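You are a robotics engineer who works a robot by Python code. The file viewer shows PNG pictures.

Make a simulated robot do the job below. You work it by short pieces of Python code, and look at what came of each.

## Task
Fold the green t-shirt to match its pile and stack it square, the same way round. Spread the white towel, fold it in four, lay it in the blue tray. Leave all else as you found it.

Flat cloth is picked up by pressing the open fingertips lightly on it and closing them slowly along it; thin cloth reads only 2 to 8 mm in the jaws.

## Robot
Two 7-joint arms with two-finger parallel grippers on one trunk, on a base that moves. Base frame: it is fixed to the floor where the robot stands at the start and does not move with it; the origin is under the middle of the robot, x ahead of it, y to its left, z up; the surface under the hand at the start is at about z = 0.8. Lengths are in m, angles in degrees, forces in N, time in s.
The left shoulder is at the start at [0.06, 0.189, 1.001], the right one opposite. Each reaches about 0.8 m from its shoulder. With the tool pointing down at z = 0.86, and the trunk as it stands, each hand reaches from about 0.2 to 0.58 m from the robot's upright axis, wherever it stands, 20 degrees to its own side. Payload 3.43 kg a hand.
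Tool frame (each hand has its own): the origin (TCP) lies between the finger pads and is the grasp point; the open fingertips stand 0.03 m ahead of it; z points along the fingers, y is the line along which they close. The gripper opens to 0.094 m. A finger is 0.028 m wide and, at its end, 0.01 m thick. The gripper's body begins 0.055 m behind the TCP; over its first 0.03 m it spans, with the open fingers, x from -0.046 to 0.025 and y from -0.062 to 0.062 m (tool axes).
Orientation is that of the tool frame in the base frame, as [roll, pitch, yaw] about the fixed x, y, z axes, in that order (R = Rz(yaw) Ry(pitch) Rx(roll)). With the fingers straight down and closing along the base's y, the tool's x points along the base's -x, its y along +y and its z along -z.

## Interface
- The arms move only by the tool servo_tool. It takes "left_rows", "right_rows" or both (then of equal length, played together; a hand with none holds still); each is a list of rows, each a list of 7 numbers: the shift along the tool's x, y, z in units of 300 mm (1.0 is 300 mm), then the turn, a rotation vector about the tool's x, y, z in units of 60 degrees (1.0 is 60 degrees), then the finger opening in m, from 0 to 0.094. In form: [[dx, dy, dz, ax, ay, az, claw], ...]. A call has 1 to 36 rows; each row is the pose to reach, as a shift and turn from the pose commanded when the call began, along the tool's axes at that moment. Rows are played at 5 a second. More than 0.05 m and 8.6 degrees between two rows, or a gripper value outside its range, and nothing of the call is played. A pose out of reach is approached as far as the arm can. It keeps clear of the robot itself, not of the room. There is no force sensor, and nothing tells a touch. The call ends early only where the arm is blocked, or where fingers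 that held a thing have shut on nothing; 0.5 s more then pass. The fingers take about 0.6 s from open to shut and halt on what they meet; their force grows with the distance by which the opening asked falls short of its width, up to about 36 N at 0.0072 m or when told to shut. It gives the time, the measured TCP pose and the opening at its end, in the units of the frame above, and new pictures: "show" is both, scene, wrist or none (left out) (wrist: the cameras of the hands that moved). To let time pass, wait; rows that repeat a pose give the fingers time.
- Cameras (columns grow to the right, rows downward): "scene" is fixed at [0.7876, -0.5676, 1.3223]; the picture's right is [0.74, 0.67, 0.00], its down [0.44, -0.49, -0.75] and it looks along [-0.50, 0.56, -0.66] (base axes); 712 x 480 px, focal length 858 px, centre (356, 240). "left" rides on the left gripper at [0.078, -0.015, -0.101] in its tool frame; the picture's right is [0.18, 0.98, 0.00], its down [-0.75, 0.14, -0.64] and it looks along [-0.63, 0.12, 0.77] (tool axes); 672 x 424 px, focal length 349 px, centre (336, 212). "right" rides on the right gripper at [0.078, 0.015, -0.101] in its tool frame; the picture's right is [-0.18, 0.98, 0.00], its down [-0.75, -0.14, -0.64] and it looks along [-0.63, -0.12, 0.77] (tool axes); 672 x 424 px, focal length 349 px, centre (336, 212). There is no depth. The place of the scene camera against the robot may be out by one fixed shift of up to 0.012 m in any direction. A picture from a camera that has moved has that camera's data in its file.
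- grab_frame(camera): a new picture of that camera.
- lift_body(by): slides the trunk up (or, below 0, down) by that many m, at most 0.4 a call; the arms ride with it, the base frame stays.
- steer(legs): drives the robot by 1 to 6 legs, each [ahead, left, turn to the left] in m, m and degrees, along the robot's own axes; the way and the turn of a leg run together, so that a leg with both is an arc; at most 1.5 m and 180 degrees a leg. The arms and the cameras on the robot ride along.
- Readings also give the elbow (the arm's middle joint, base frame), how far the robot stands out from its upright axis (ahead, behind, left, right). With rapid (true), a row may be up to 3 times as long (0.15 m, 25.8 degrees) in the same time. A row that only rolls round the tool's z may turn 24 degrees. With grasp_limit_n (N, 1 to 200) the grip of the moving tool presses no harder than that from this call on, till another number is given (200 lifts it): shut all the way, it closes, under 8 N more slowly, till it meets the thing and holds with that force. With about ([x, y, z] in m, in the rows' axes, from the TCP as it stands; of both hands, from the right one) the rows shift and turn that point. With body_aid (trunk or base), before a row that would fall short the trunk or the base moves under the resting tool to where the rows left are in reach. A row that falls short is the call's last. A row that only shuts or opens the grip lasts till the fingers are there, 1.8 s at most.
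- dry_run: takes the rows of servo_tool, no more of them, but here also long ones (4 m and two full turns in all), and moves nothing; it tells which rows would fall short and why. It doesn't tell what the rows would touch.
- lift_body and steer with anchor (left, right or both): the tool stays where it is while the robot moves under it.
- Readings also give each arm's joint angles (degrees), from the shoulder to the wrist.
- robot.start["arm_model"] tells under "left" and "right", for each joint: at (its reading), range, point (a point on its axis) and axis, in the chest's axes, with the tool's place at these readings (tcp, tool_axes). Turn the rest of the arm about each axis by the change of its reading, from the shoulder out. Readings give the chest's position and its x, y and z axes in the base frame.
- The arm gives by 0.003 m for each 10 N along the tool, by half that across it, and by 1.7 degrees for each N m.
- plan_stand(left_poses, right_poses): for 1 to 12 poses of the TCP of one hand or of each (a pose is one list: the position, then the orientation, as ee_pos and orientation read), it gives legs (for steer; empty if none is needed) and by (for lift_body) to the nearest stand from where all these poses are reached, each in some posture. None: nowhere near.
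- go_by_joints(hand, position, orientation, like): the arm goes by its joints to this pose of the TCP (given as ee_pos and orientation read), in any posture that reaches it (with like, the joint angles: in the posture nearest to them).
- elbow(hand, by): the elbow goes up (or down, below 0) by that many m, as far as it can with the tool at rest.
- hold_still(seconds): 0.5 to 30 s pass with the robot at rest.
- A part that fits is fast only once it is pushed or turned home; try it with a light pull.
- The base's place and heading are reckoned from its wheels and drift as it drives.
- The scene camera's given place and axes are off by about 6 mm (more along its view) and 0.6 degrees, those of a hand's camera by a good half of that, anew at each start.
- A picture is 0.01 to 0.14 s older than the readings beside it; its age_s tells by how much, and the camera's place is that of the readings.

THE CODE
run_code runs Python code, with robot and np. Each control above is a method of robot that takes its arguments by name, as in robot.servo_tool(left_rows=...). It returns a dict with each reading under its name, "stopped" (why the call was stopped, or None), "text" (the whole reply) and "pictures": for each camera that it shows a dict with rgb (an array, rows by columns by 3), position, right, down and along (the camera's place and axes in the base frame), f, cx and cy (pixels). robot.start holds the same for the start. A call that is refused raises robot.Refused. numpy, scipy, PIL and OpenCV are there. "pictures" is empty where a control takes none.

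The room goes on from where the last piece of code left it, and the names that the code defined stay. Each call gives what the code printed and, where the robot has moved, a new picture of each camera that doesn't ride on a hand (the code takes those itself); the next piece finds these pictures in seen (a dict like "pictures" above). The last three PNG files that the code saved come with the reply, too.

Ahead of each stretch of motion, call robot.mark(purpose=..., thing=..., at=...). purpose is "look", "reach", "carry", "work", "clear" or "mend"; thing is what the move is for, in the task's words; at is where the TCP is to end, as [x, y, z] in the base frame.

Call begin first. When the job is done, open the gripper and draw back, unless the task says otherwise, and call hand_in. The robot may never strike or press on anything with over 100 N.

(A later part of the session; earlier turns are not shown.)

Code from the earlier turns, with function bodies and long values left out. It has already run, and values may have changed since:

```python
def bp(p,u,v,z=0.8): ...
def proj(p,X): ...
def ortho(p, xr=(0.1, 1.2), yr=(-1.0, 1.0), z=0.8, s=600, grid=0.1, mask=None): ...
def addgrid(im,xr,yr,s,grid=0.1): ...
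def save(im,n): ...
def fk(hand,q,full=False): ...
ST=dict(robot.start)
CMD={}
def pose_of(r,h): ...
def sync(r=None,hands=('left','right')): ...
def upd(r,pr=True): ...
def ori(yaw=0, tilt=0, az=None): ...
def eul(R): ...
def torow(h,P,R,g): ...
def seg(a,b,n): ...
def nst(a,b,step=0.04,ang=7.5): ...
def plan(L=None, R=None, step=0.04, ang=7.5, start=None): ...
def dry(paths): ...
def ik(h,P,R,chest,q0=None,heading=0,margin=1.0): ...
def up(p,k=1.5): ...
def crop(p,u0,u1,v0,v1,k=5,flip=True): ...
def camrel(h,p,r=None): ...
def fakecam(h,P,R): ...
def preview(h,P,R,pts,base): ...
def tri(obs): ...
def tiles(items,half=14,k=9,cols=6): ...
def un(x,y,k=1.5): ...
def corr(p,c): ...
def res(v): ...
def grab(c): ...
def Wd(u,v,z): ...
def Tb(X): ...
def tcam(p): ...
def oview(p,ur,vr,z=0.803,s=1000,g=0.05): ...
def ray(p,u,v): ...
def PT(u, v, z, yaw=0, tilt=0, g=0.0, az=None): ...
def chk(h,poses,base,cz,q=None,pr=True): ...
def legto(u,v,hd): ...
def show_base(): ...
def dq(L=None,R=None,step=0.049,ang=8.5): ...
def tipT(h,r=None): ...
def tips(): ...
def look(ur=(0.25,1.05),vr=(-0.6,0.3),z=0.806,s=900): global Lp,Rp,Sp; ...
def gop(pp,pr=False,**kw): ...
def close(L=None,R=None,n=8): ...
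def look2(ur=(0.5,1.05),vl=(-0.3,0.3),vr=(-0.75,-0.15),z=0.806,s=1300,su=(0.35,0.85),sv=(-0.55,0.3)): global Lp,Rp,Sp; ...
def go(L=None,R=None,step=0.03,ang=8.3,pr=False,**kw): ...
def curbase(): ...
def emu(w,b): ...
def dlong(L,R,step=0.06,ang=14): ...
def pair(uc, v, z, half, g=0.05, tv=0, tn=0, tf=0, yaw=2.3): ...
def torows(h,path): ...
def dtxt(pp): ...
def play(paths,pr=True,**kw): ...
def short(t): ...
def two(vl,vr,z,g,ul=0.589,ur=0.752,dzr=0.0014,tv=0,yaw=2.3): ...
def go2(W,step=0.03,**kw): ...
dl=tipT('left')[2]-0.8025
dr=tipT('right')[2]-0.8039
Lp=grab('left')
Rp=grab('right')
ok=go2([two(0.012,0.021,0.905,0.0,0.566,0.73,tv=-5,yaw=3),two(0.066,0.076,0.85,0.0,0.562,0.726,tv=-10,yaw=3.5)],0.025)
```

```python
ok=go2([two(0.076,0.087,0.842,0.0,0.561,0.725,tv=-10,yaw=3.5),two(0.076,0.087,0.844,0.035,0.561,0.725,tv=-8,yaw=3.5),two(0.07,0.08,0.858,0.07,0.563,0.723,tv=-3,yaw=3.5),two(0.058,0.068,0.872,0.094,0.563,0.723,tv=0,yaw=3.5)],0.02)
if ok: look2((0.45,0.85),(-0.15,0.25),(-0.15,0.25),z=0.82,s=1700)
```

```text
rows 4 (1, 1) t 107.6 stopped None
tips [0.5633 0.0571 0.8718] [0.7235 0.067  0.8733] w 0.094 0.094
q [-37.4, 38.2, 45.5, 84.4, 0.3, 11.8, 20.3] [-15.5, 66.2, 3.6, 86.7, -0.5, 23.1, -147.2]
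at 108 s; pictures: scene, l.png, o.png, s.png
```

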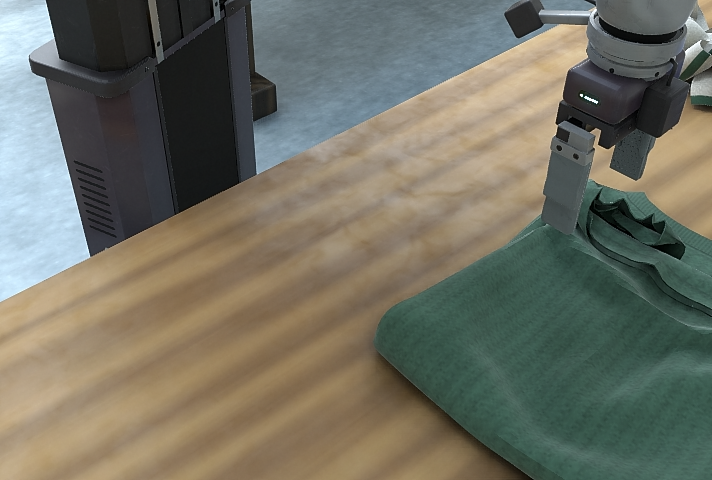

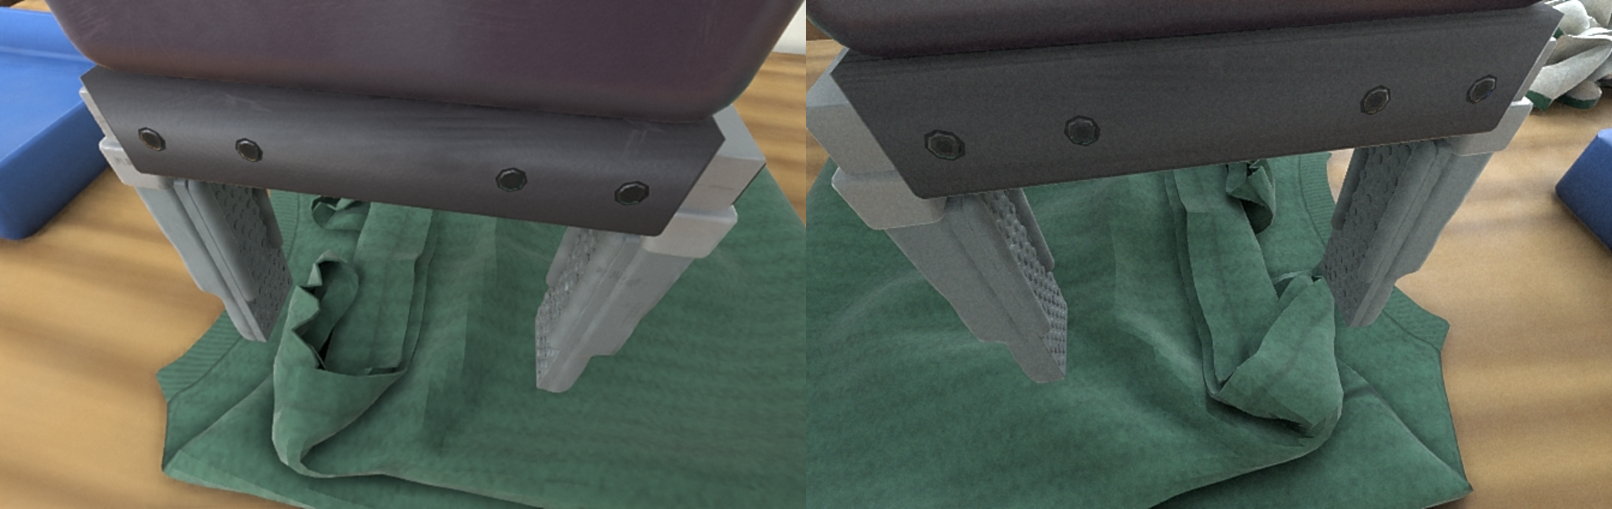

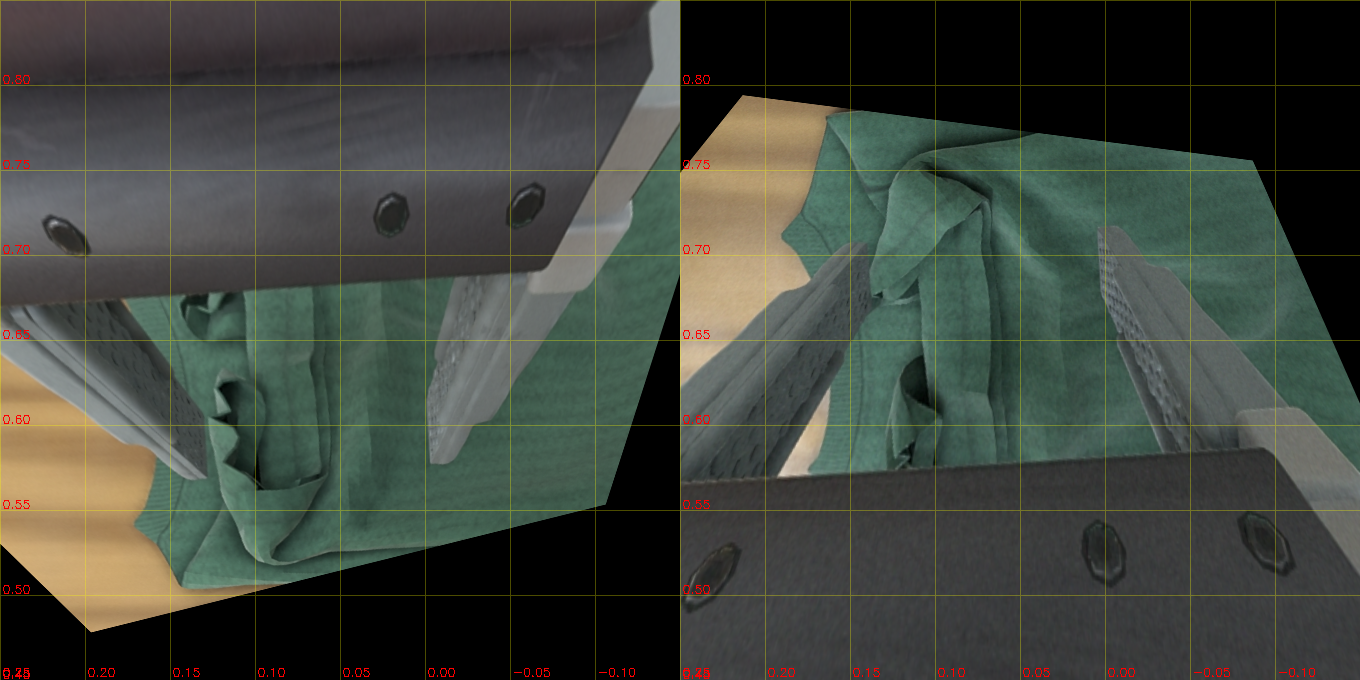

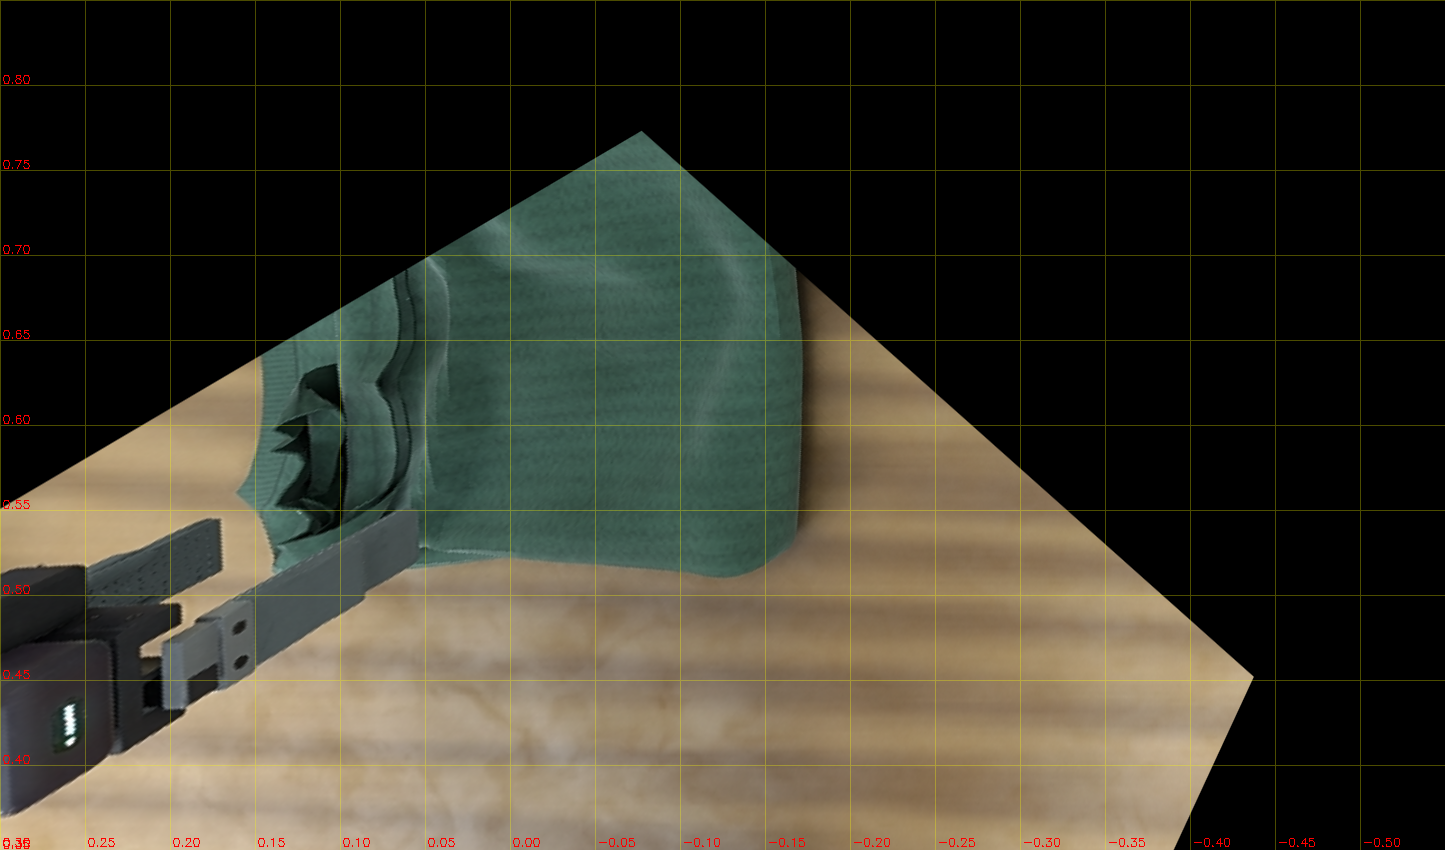

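```python
robot.mark(purpose='work',thing='green t-shirt: brush the hem flat',at=[float(x) for x in two(0.2,0.21,0.82,0.094)[1][0]])
def tw(v,z,g=0.094,ul=0.572,ur=0.716,dzr=0.003): return two(v,v+0.009,z,g,ul-0.06*(v-0.08),ur-0.06*(v-0.08),dzr,0,3.5)
print(dtxt(plan(L=[tw(0.08,0.82)[0],tw(0.205,0.82)[0]],R=[tw(0.08,0.82)[1],tw(0.205,0.82)[1]])))
ok=go2([tw(0.075,0.84),tw(0.088,0.82),tw(0.145,0.819)],0.02)
if ok: look2((0.45,0.85),(-0.15,0.25),(-0.15,0.25),z=0.815,s=1700,su=(0.45,0.8),sv=(-0.25,0.3))
```

```text
every row is in reach
rows 7 (1, 1) t 109.8 stopped None
tips [0.5684 0.1436 0.8191] [0.7122 0.1526 0.8223] w 0.094 0.094
q [-22.9, 47.0, 47.3, 78.6, 1.2, 7.0, 4.9] [-24.4, 82.1, -0.6, 66.2, -0.4, 32.1, -138.4]
at 110 s; pictures: scene, l.png, o.png, s.png
```

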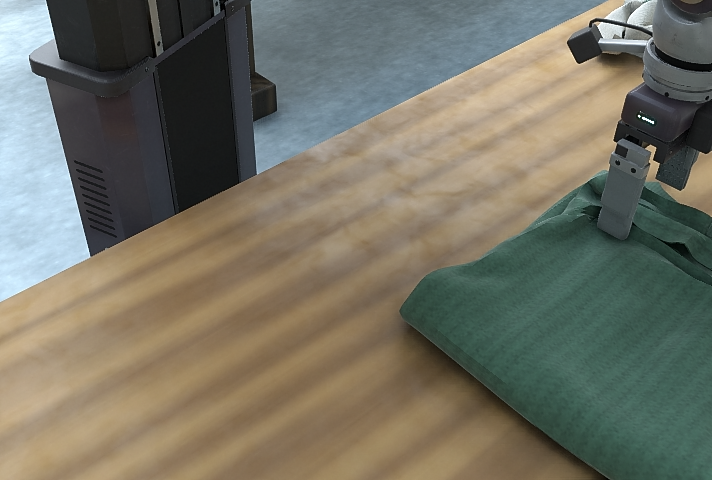

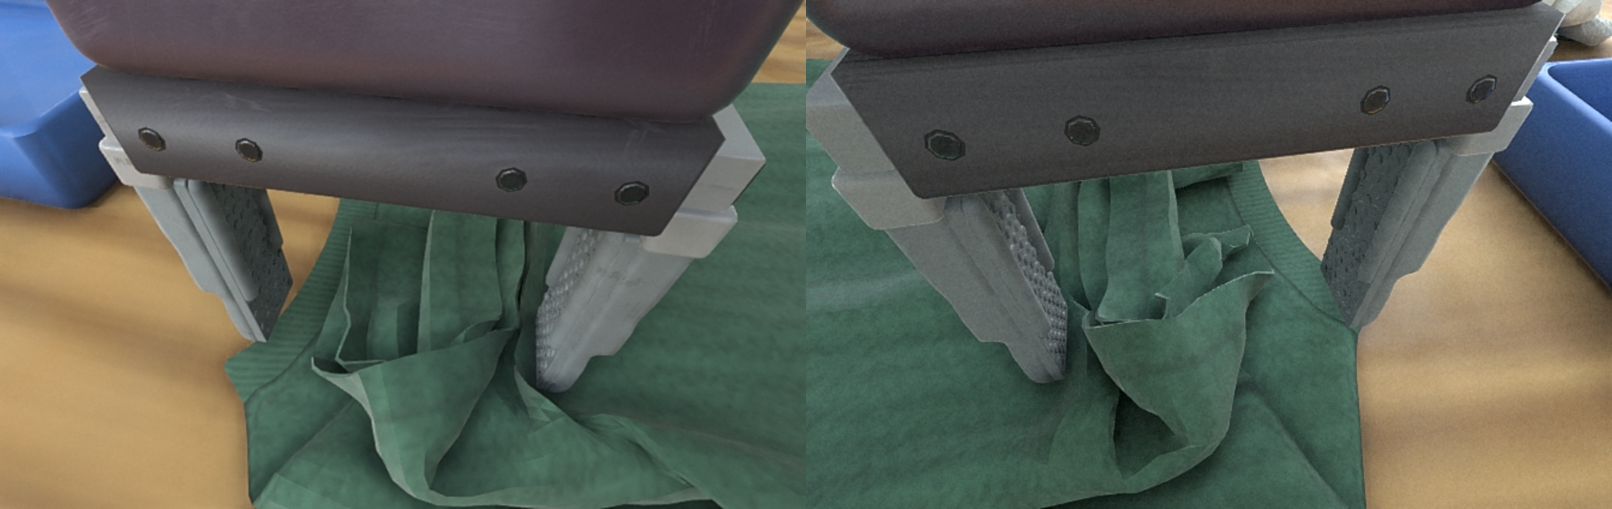

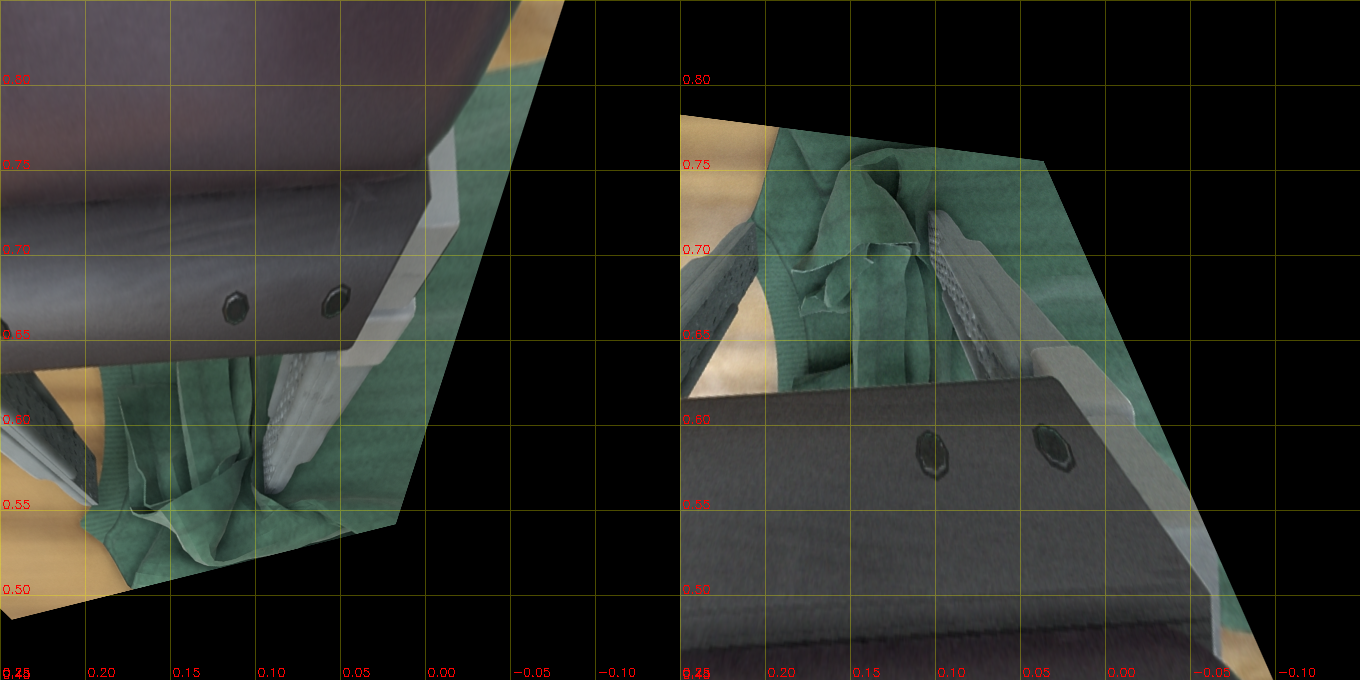

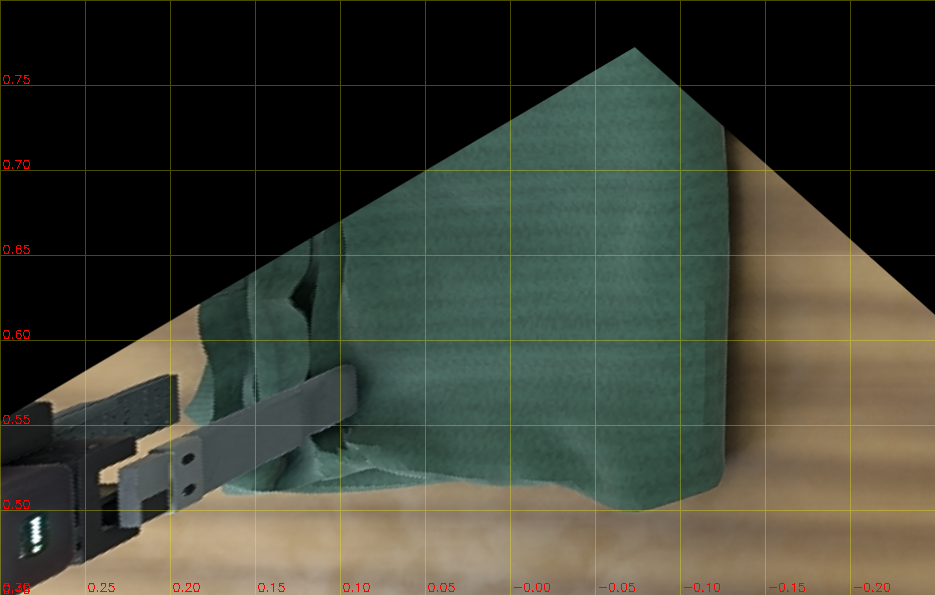

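```python
ok=go2([tw(0.138,0.829,0.088),tw(0.215,0.826,0.06),tw(0.205,0.86,0.06),tw(0.155,0.865,0.066)],[0.02,0.02,0.03,0.03])
if ok: look2((0.45,0.85),(-0.1,0.3),(-0.1,0.3),z=0.812,s=1700,su=(0.45,0.8),sv=(-0.25,0.3))
```

```text
rows 9 (1, 1) t 112.4 stopped None
tips [0.567  0.1536 0.8644] [0.7117 0.1625 0.8684] w 0.066 0.066
q [-21.5, 37.8, 47.4, 85.4, -0.9, 9.2, 5.5] [-25.2, 75.0, 0.1, 69.9, -0.3, 34.6, -137.6]
at 112 s; pictures: scene, l.png, o.png, s.png
```

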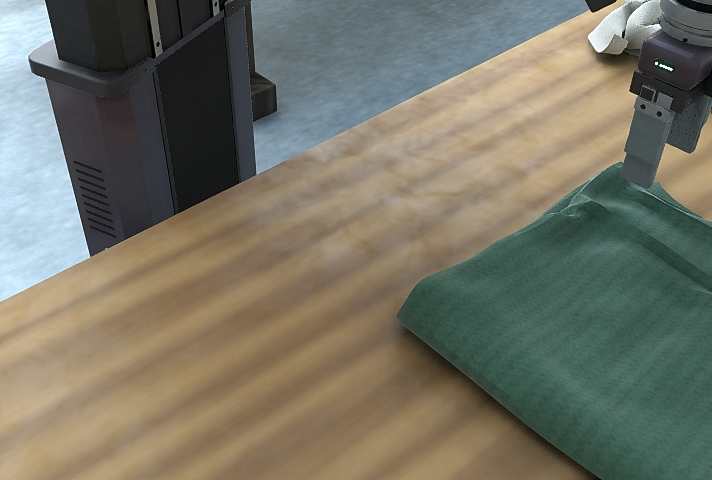

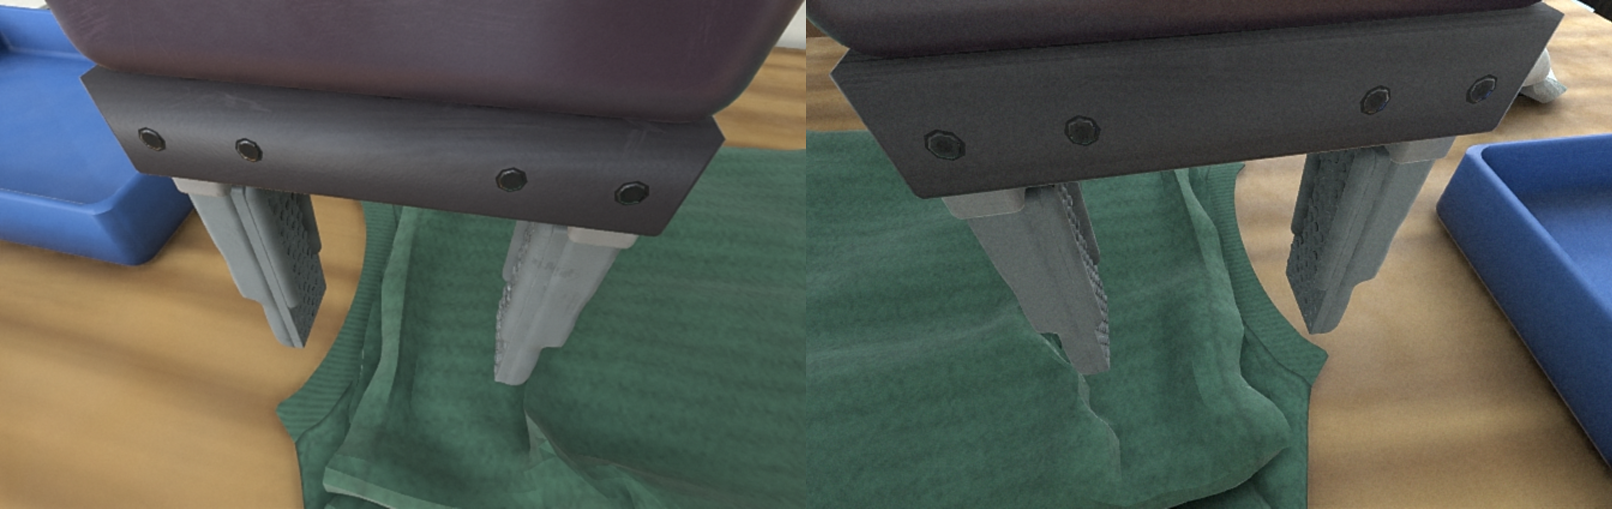

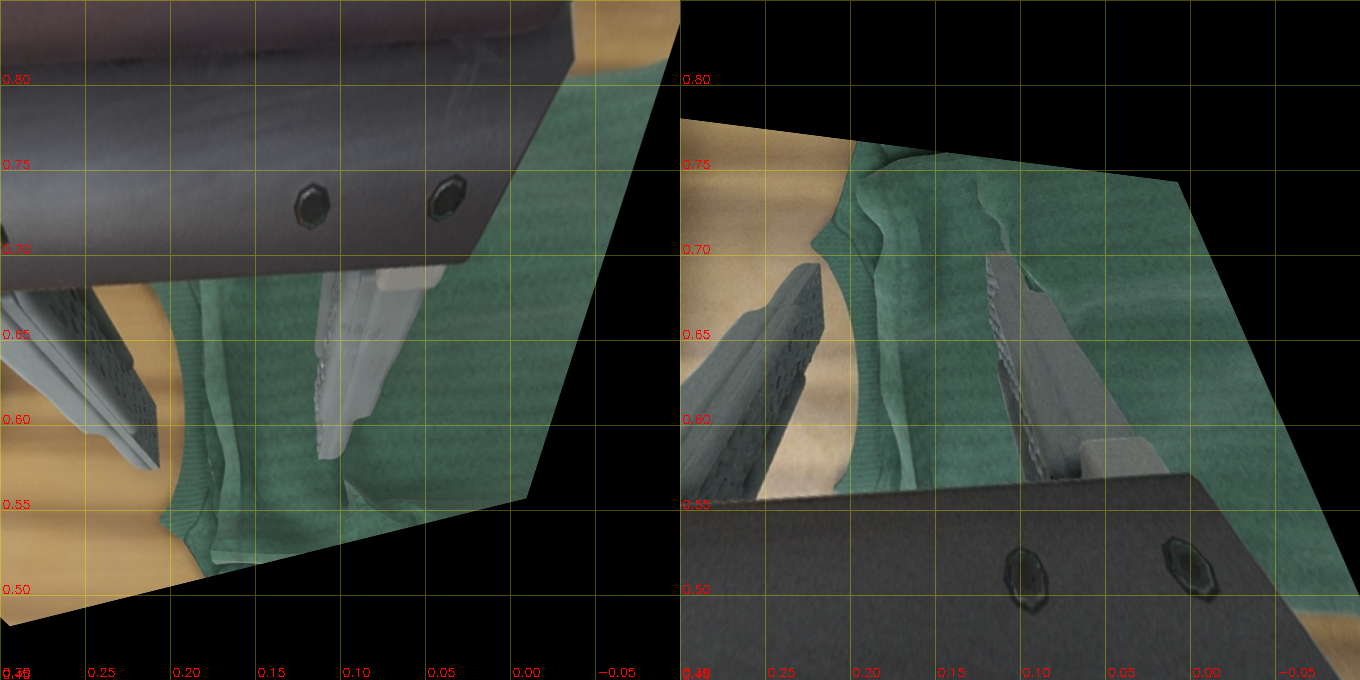

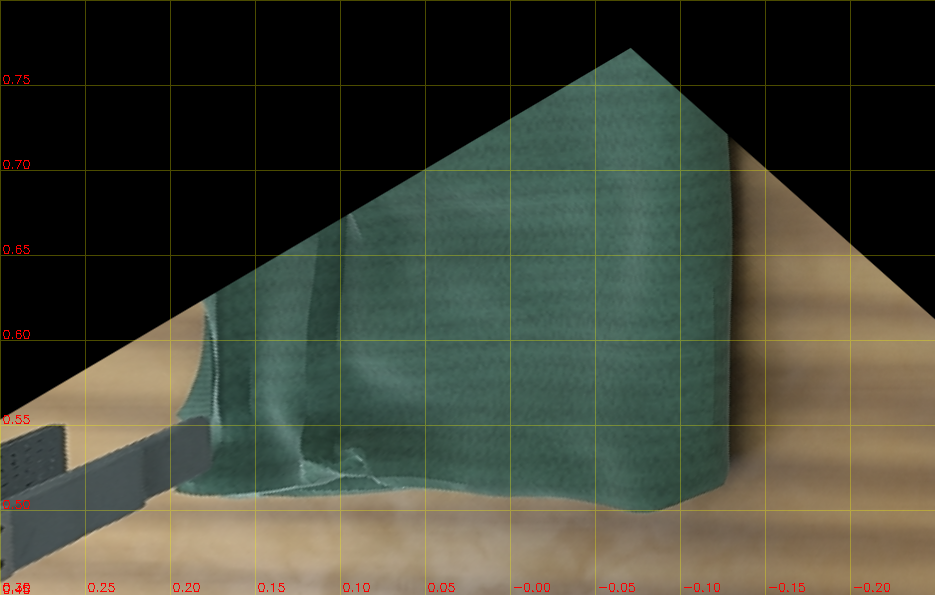

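```python
robot.mark(purpose='reach',thing='folded green t-shirt: collar end',at=[float(x) for x in two(0.128,0.141,0.81,0.064,0.553,0.729)[1][0]])
def th(v,z,g,tv=0): return two(v,v+0.013,z,g,0.553,0.729,0.0007,tv,4.2)
go2([th(0.128,0.835,0.064),th(0.128,0.815,0.064),th(0.128,0.806,0.064)],[0.03,0.012,0.005])
dl=tipT('left')[2]-0.806;dr=tipT('right')[2]-0.8067;print(dl,dr)
if dl>0.0012 and dr>0.0012:
    robot.mark(purpose='carry',thing='folded green t-shirt onto its pile',at=[float(x) for x in Wd(0.826,-0.66,0.9)])
    close(*th(0.106,0.806,0.0))
    go2([th(0.095,0.87,0.0)],0.02)
look2((0.45,0.85),(-0.1,0.3),(-0.1,0.3),z=0.812,s=1700,su=None)
```

```text
rows 6 (1, 1) t 114.1 stopped None
tips [0.5529 0.1264 0.809 ] [0.7291 0.1399 0.8104] w 0.0632 0.0632
q [-26.0, 47.7, 49.1, 78.9, 1.7, 4.1, 8.0] [-22.0, 84.9, 0.1, 61.1, -0.7, 33.8, -141.4]
0.003042588767464105 0.003687665692035602
tips [0.5541 0.1064 0.81  ] [0.73   0.1203 0.8113] w 0.0086 0.0076
rows 4 (1, 1) t 117.4 stopped None
tips [0.5532 0.094  0.8705] [0.7288 0.1065 0.871 ] w 0.0084 0.007
q [-31.8, 36.2, 47.5, 87.8, -0.5, 8.3, 16.1] [-18.9, 69.6, 4.1, 76.4, 0.0, 30.0, -145.0]
at 118 s; pictures: scene, l.png, o.png
```

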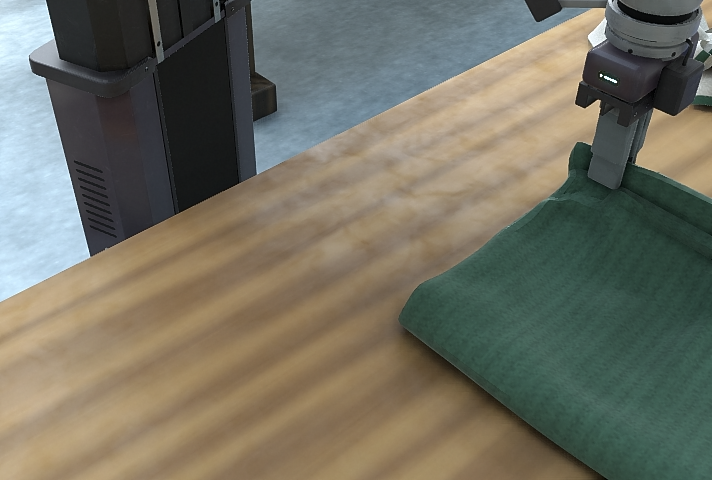

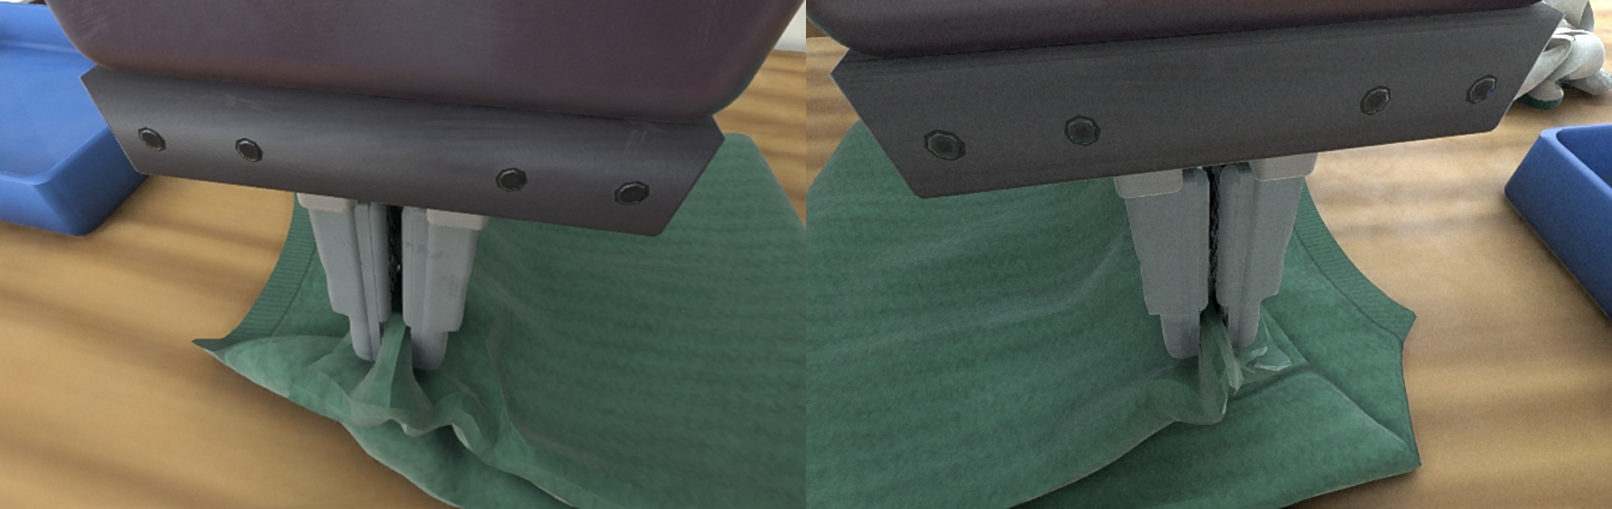

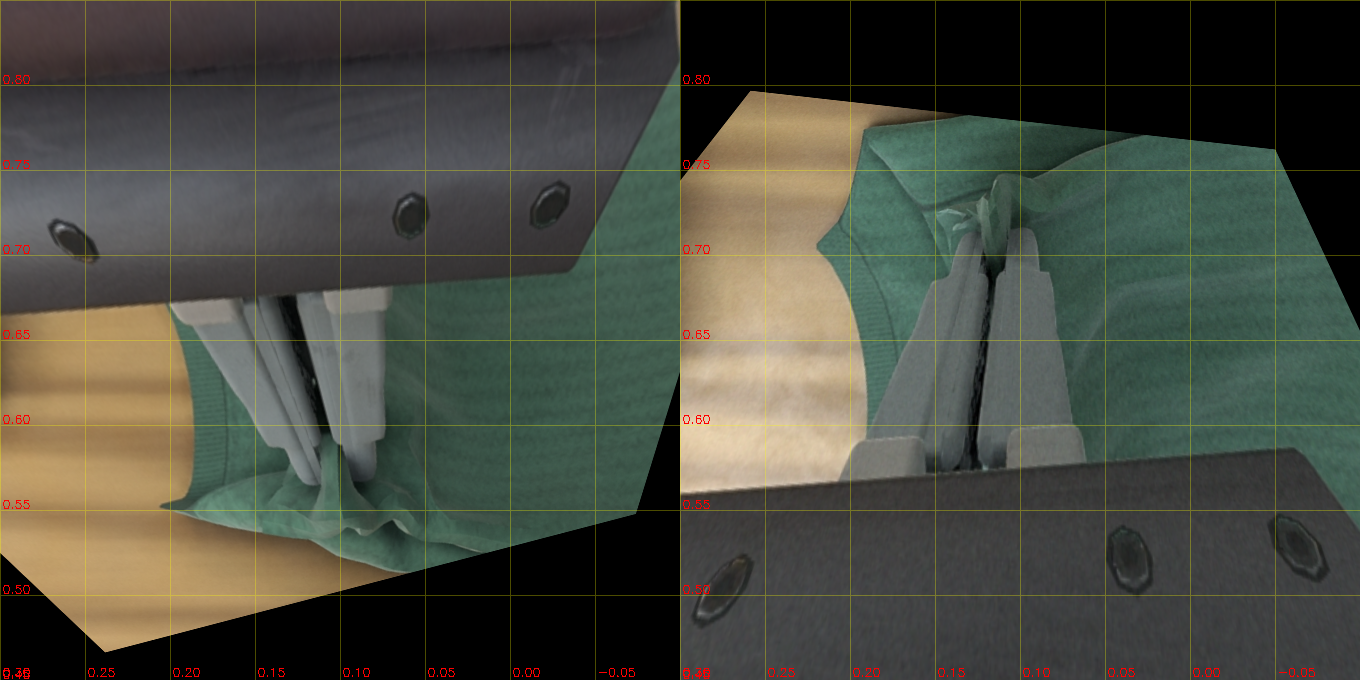

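```python
save(crop(Lp,130,500,230,424,4),'l.png');save(crop(Rp,220,560,220,424,4),'r.png');save(crop(Sp,480,712,110,300,5,False),'s.png')
```

```text
at 118 s; pictures: l.png, r.png, s.png
```

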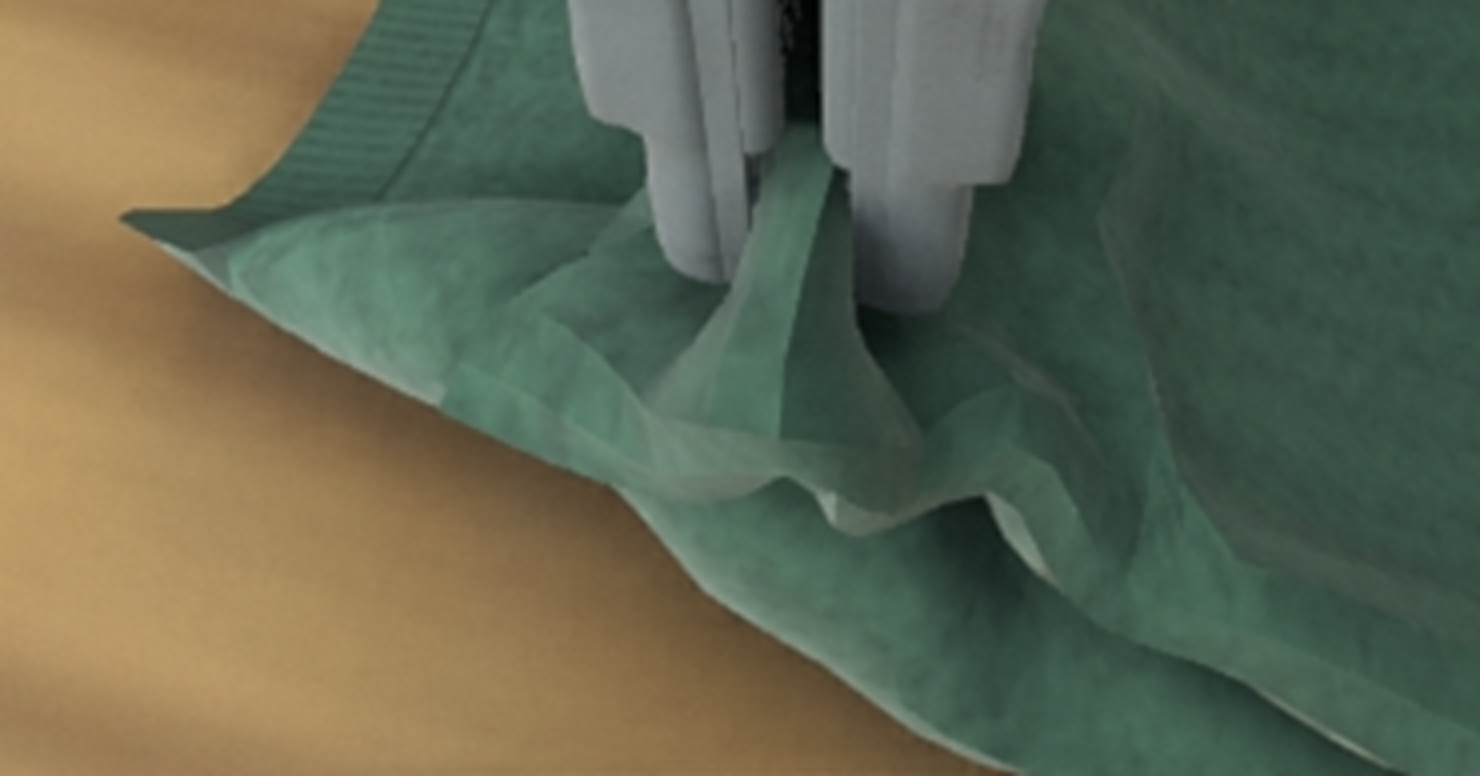

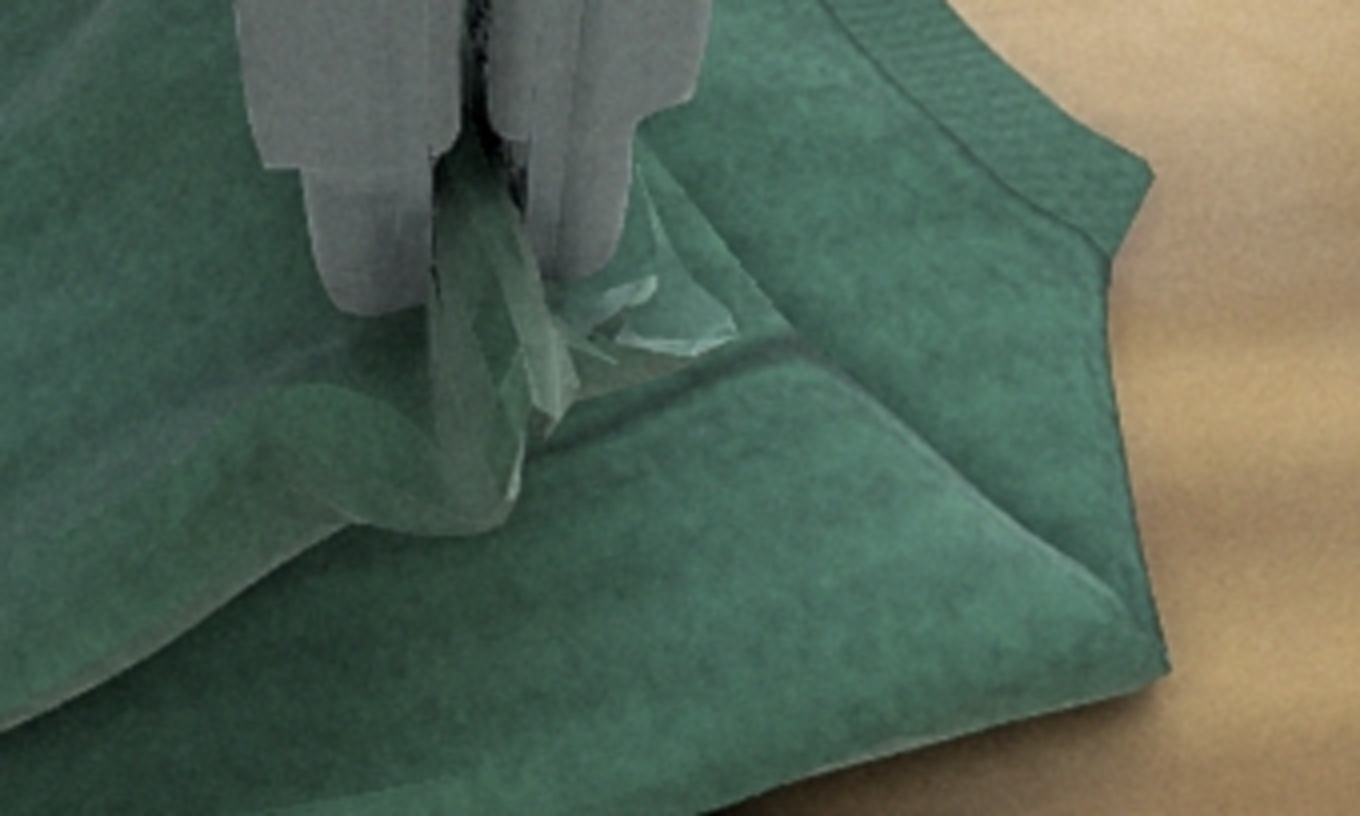

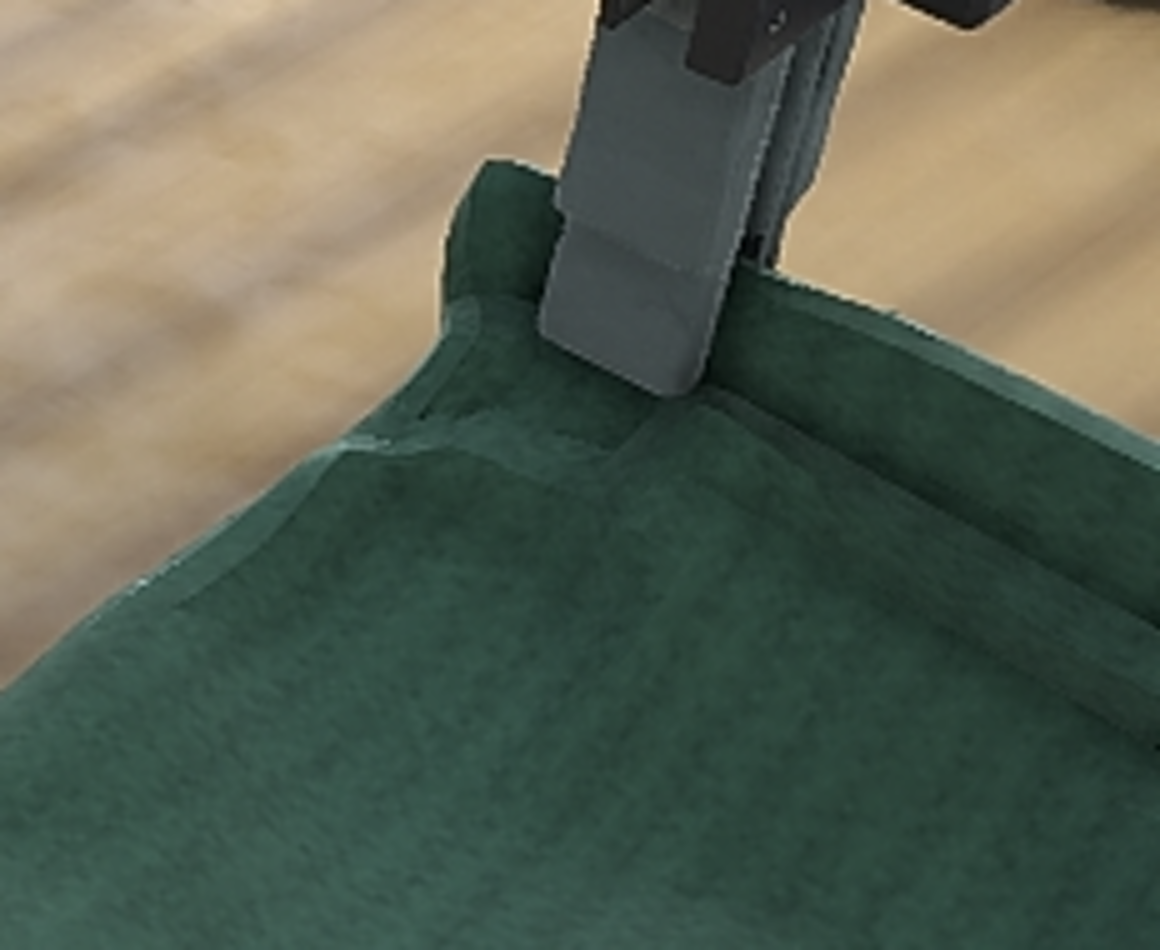

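```python
robot.mark(purpose='mend',thing='folded green t-shirt: set back and grip all layers',at=[float(x) for x in th(0.15,0.81,0.08)[1][0]])
ok=go2([th(0.101,0.83,0.0),th(0.101,0.8105,0.0)],[0.02,0.01])
close(*th(0.129,0.8095,0.064),n=5)
ok=go2([th(0.135,0.845,0.075),th(0.15,0.86,0.08)],0.02)
look2((0.45,0.85),(-0.1,0.3),(-0.1,0.3),z=0.808,s=1700,su=(0.45,0.8),sv=(-0.25,0.3))
```

```text
rows 5 (1, 1) t 119.2 stopped None
tips [0.553  0.0991 0.8126] [0.7293 0.1121 0.8144] w 0.0084 0.007
q [-30.9, 47.6, 48.1, 79.3, -0.7, 4.8, 15.4] [-19.4, 79.8, 3.8, 67.1, 0.1, 29.1, -144.7]
tips [0.5535 0.1277 0.8103] [0.7292 0.1407 0.8118] w 0.0638 0.0642
rows 4 (1, 1) t 122.3 stopped None
tips [0.5532 0.1489 0.86  ] [0.7295 0.1624 0.8611] w 0.0808 0.0802
q [-22.3, 37.4, 48.4, 87.8, 0.0, 6.1, 6.2] [-23.7, 77.9, 0.6, 63.3, -0.2, 38.1, -140.0]
at 122 s; pictures: scene, l.png, o.png, s.png
```

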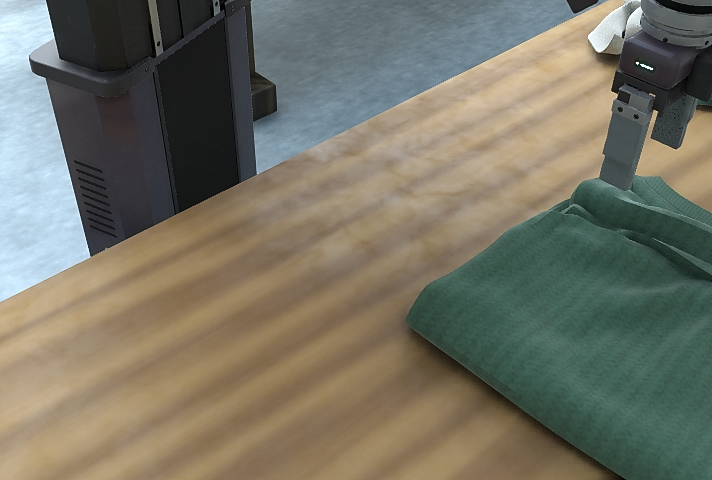

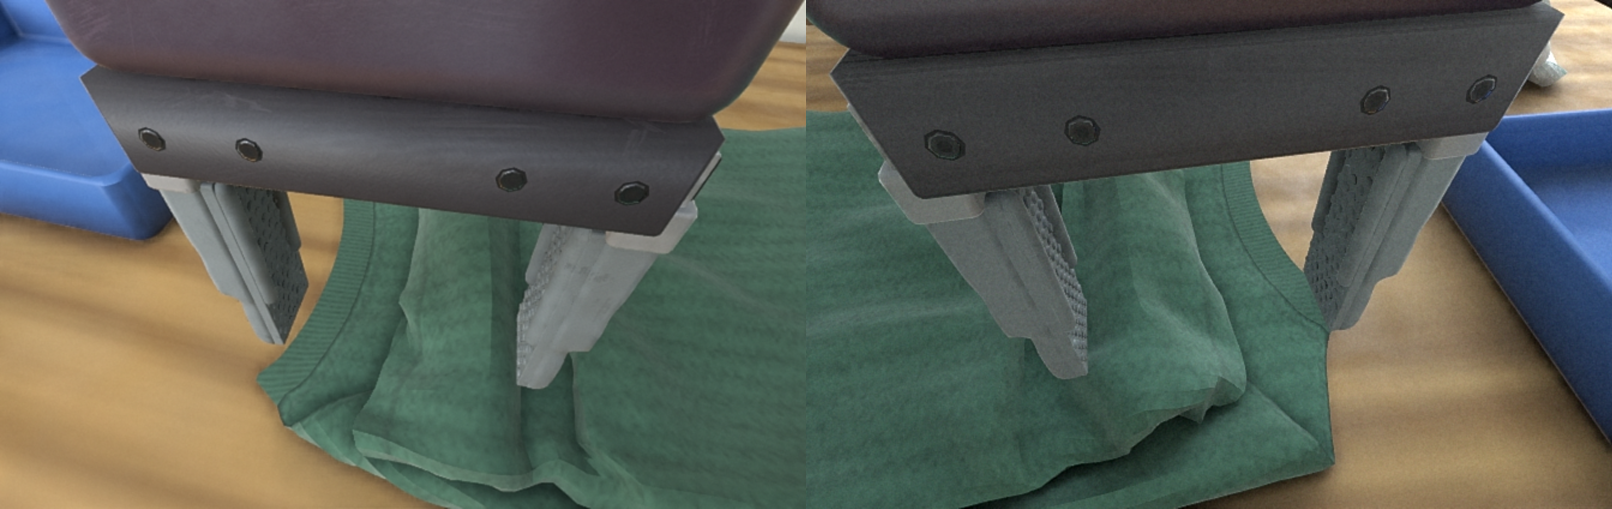

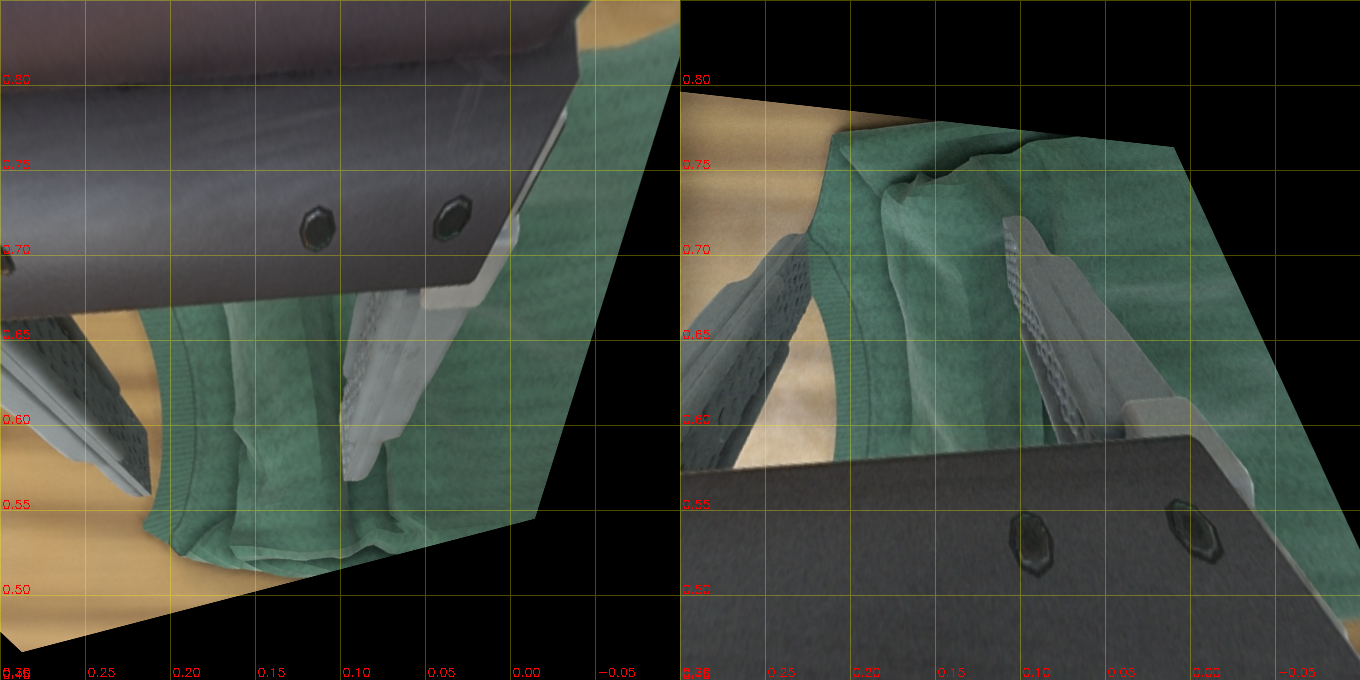

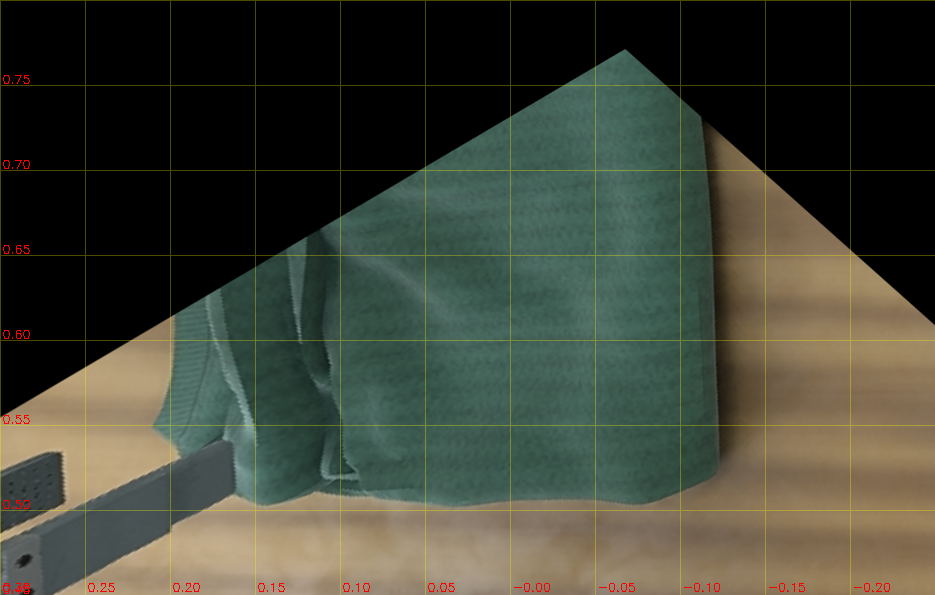

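```python
def tg(gap,z,vi=0.108,g=None):
    tv=-min(10,np.degrees(np.arcsin(min(1,0.006/(max(gap,0.016)+0.01)))))
    v=vi+max(gap,0.016)/2
    return two(v,v+0.014,z,gap if g is None else g,0.546,0.725,0.0007,tv,4.2)
go2([tg(0.082,0.83),tg(0.082,0.812),tg(0.082,0.8025)],[0.03,0.012,0.005])
print([Tb(np.array(ST[h+'_ee_pos'])-CMD[h][0]) for h in('left','right')])
Lp=grab('left');Rp=grab('right');save(np.hstack([up(Lp,1.3),up(Rp,1.3)]),'l.png')
```

```text
rows 6 (1, 1) t 124.0 stopped None
tips [0.5463 0.1481 0.8034] [0.7255 0.1627 0.8061] w 0.0808 0.0804
q [-19.6, 40.3, 64.7, 67.4, 28.0, 8.1, -24.3] [-25.4, 90.9, -2.0, 49.8, -4.7, 44.2, -135.0]
[array([ 0.0002, -0.0009,  0.0037]), array([ 0.0004, -0.    ,  0.006 ])]
at 124 s; pictures: scene, l.png
```

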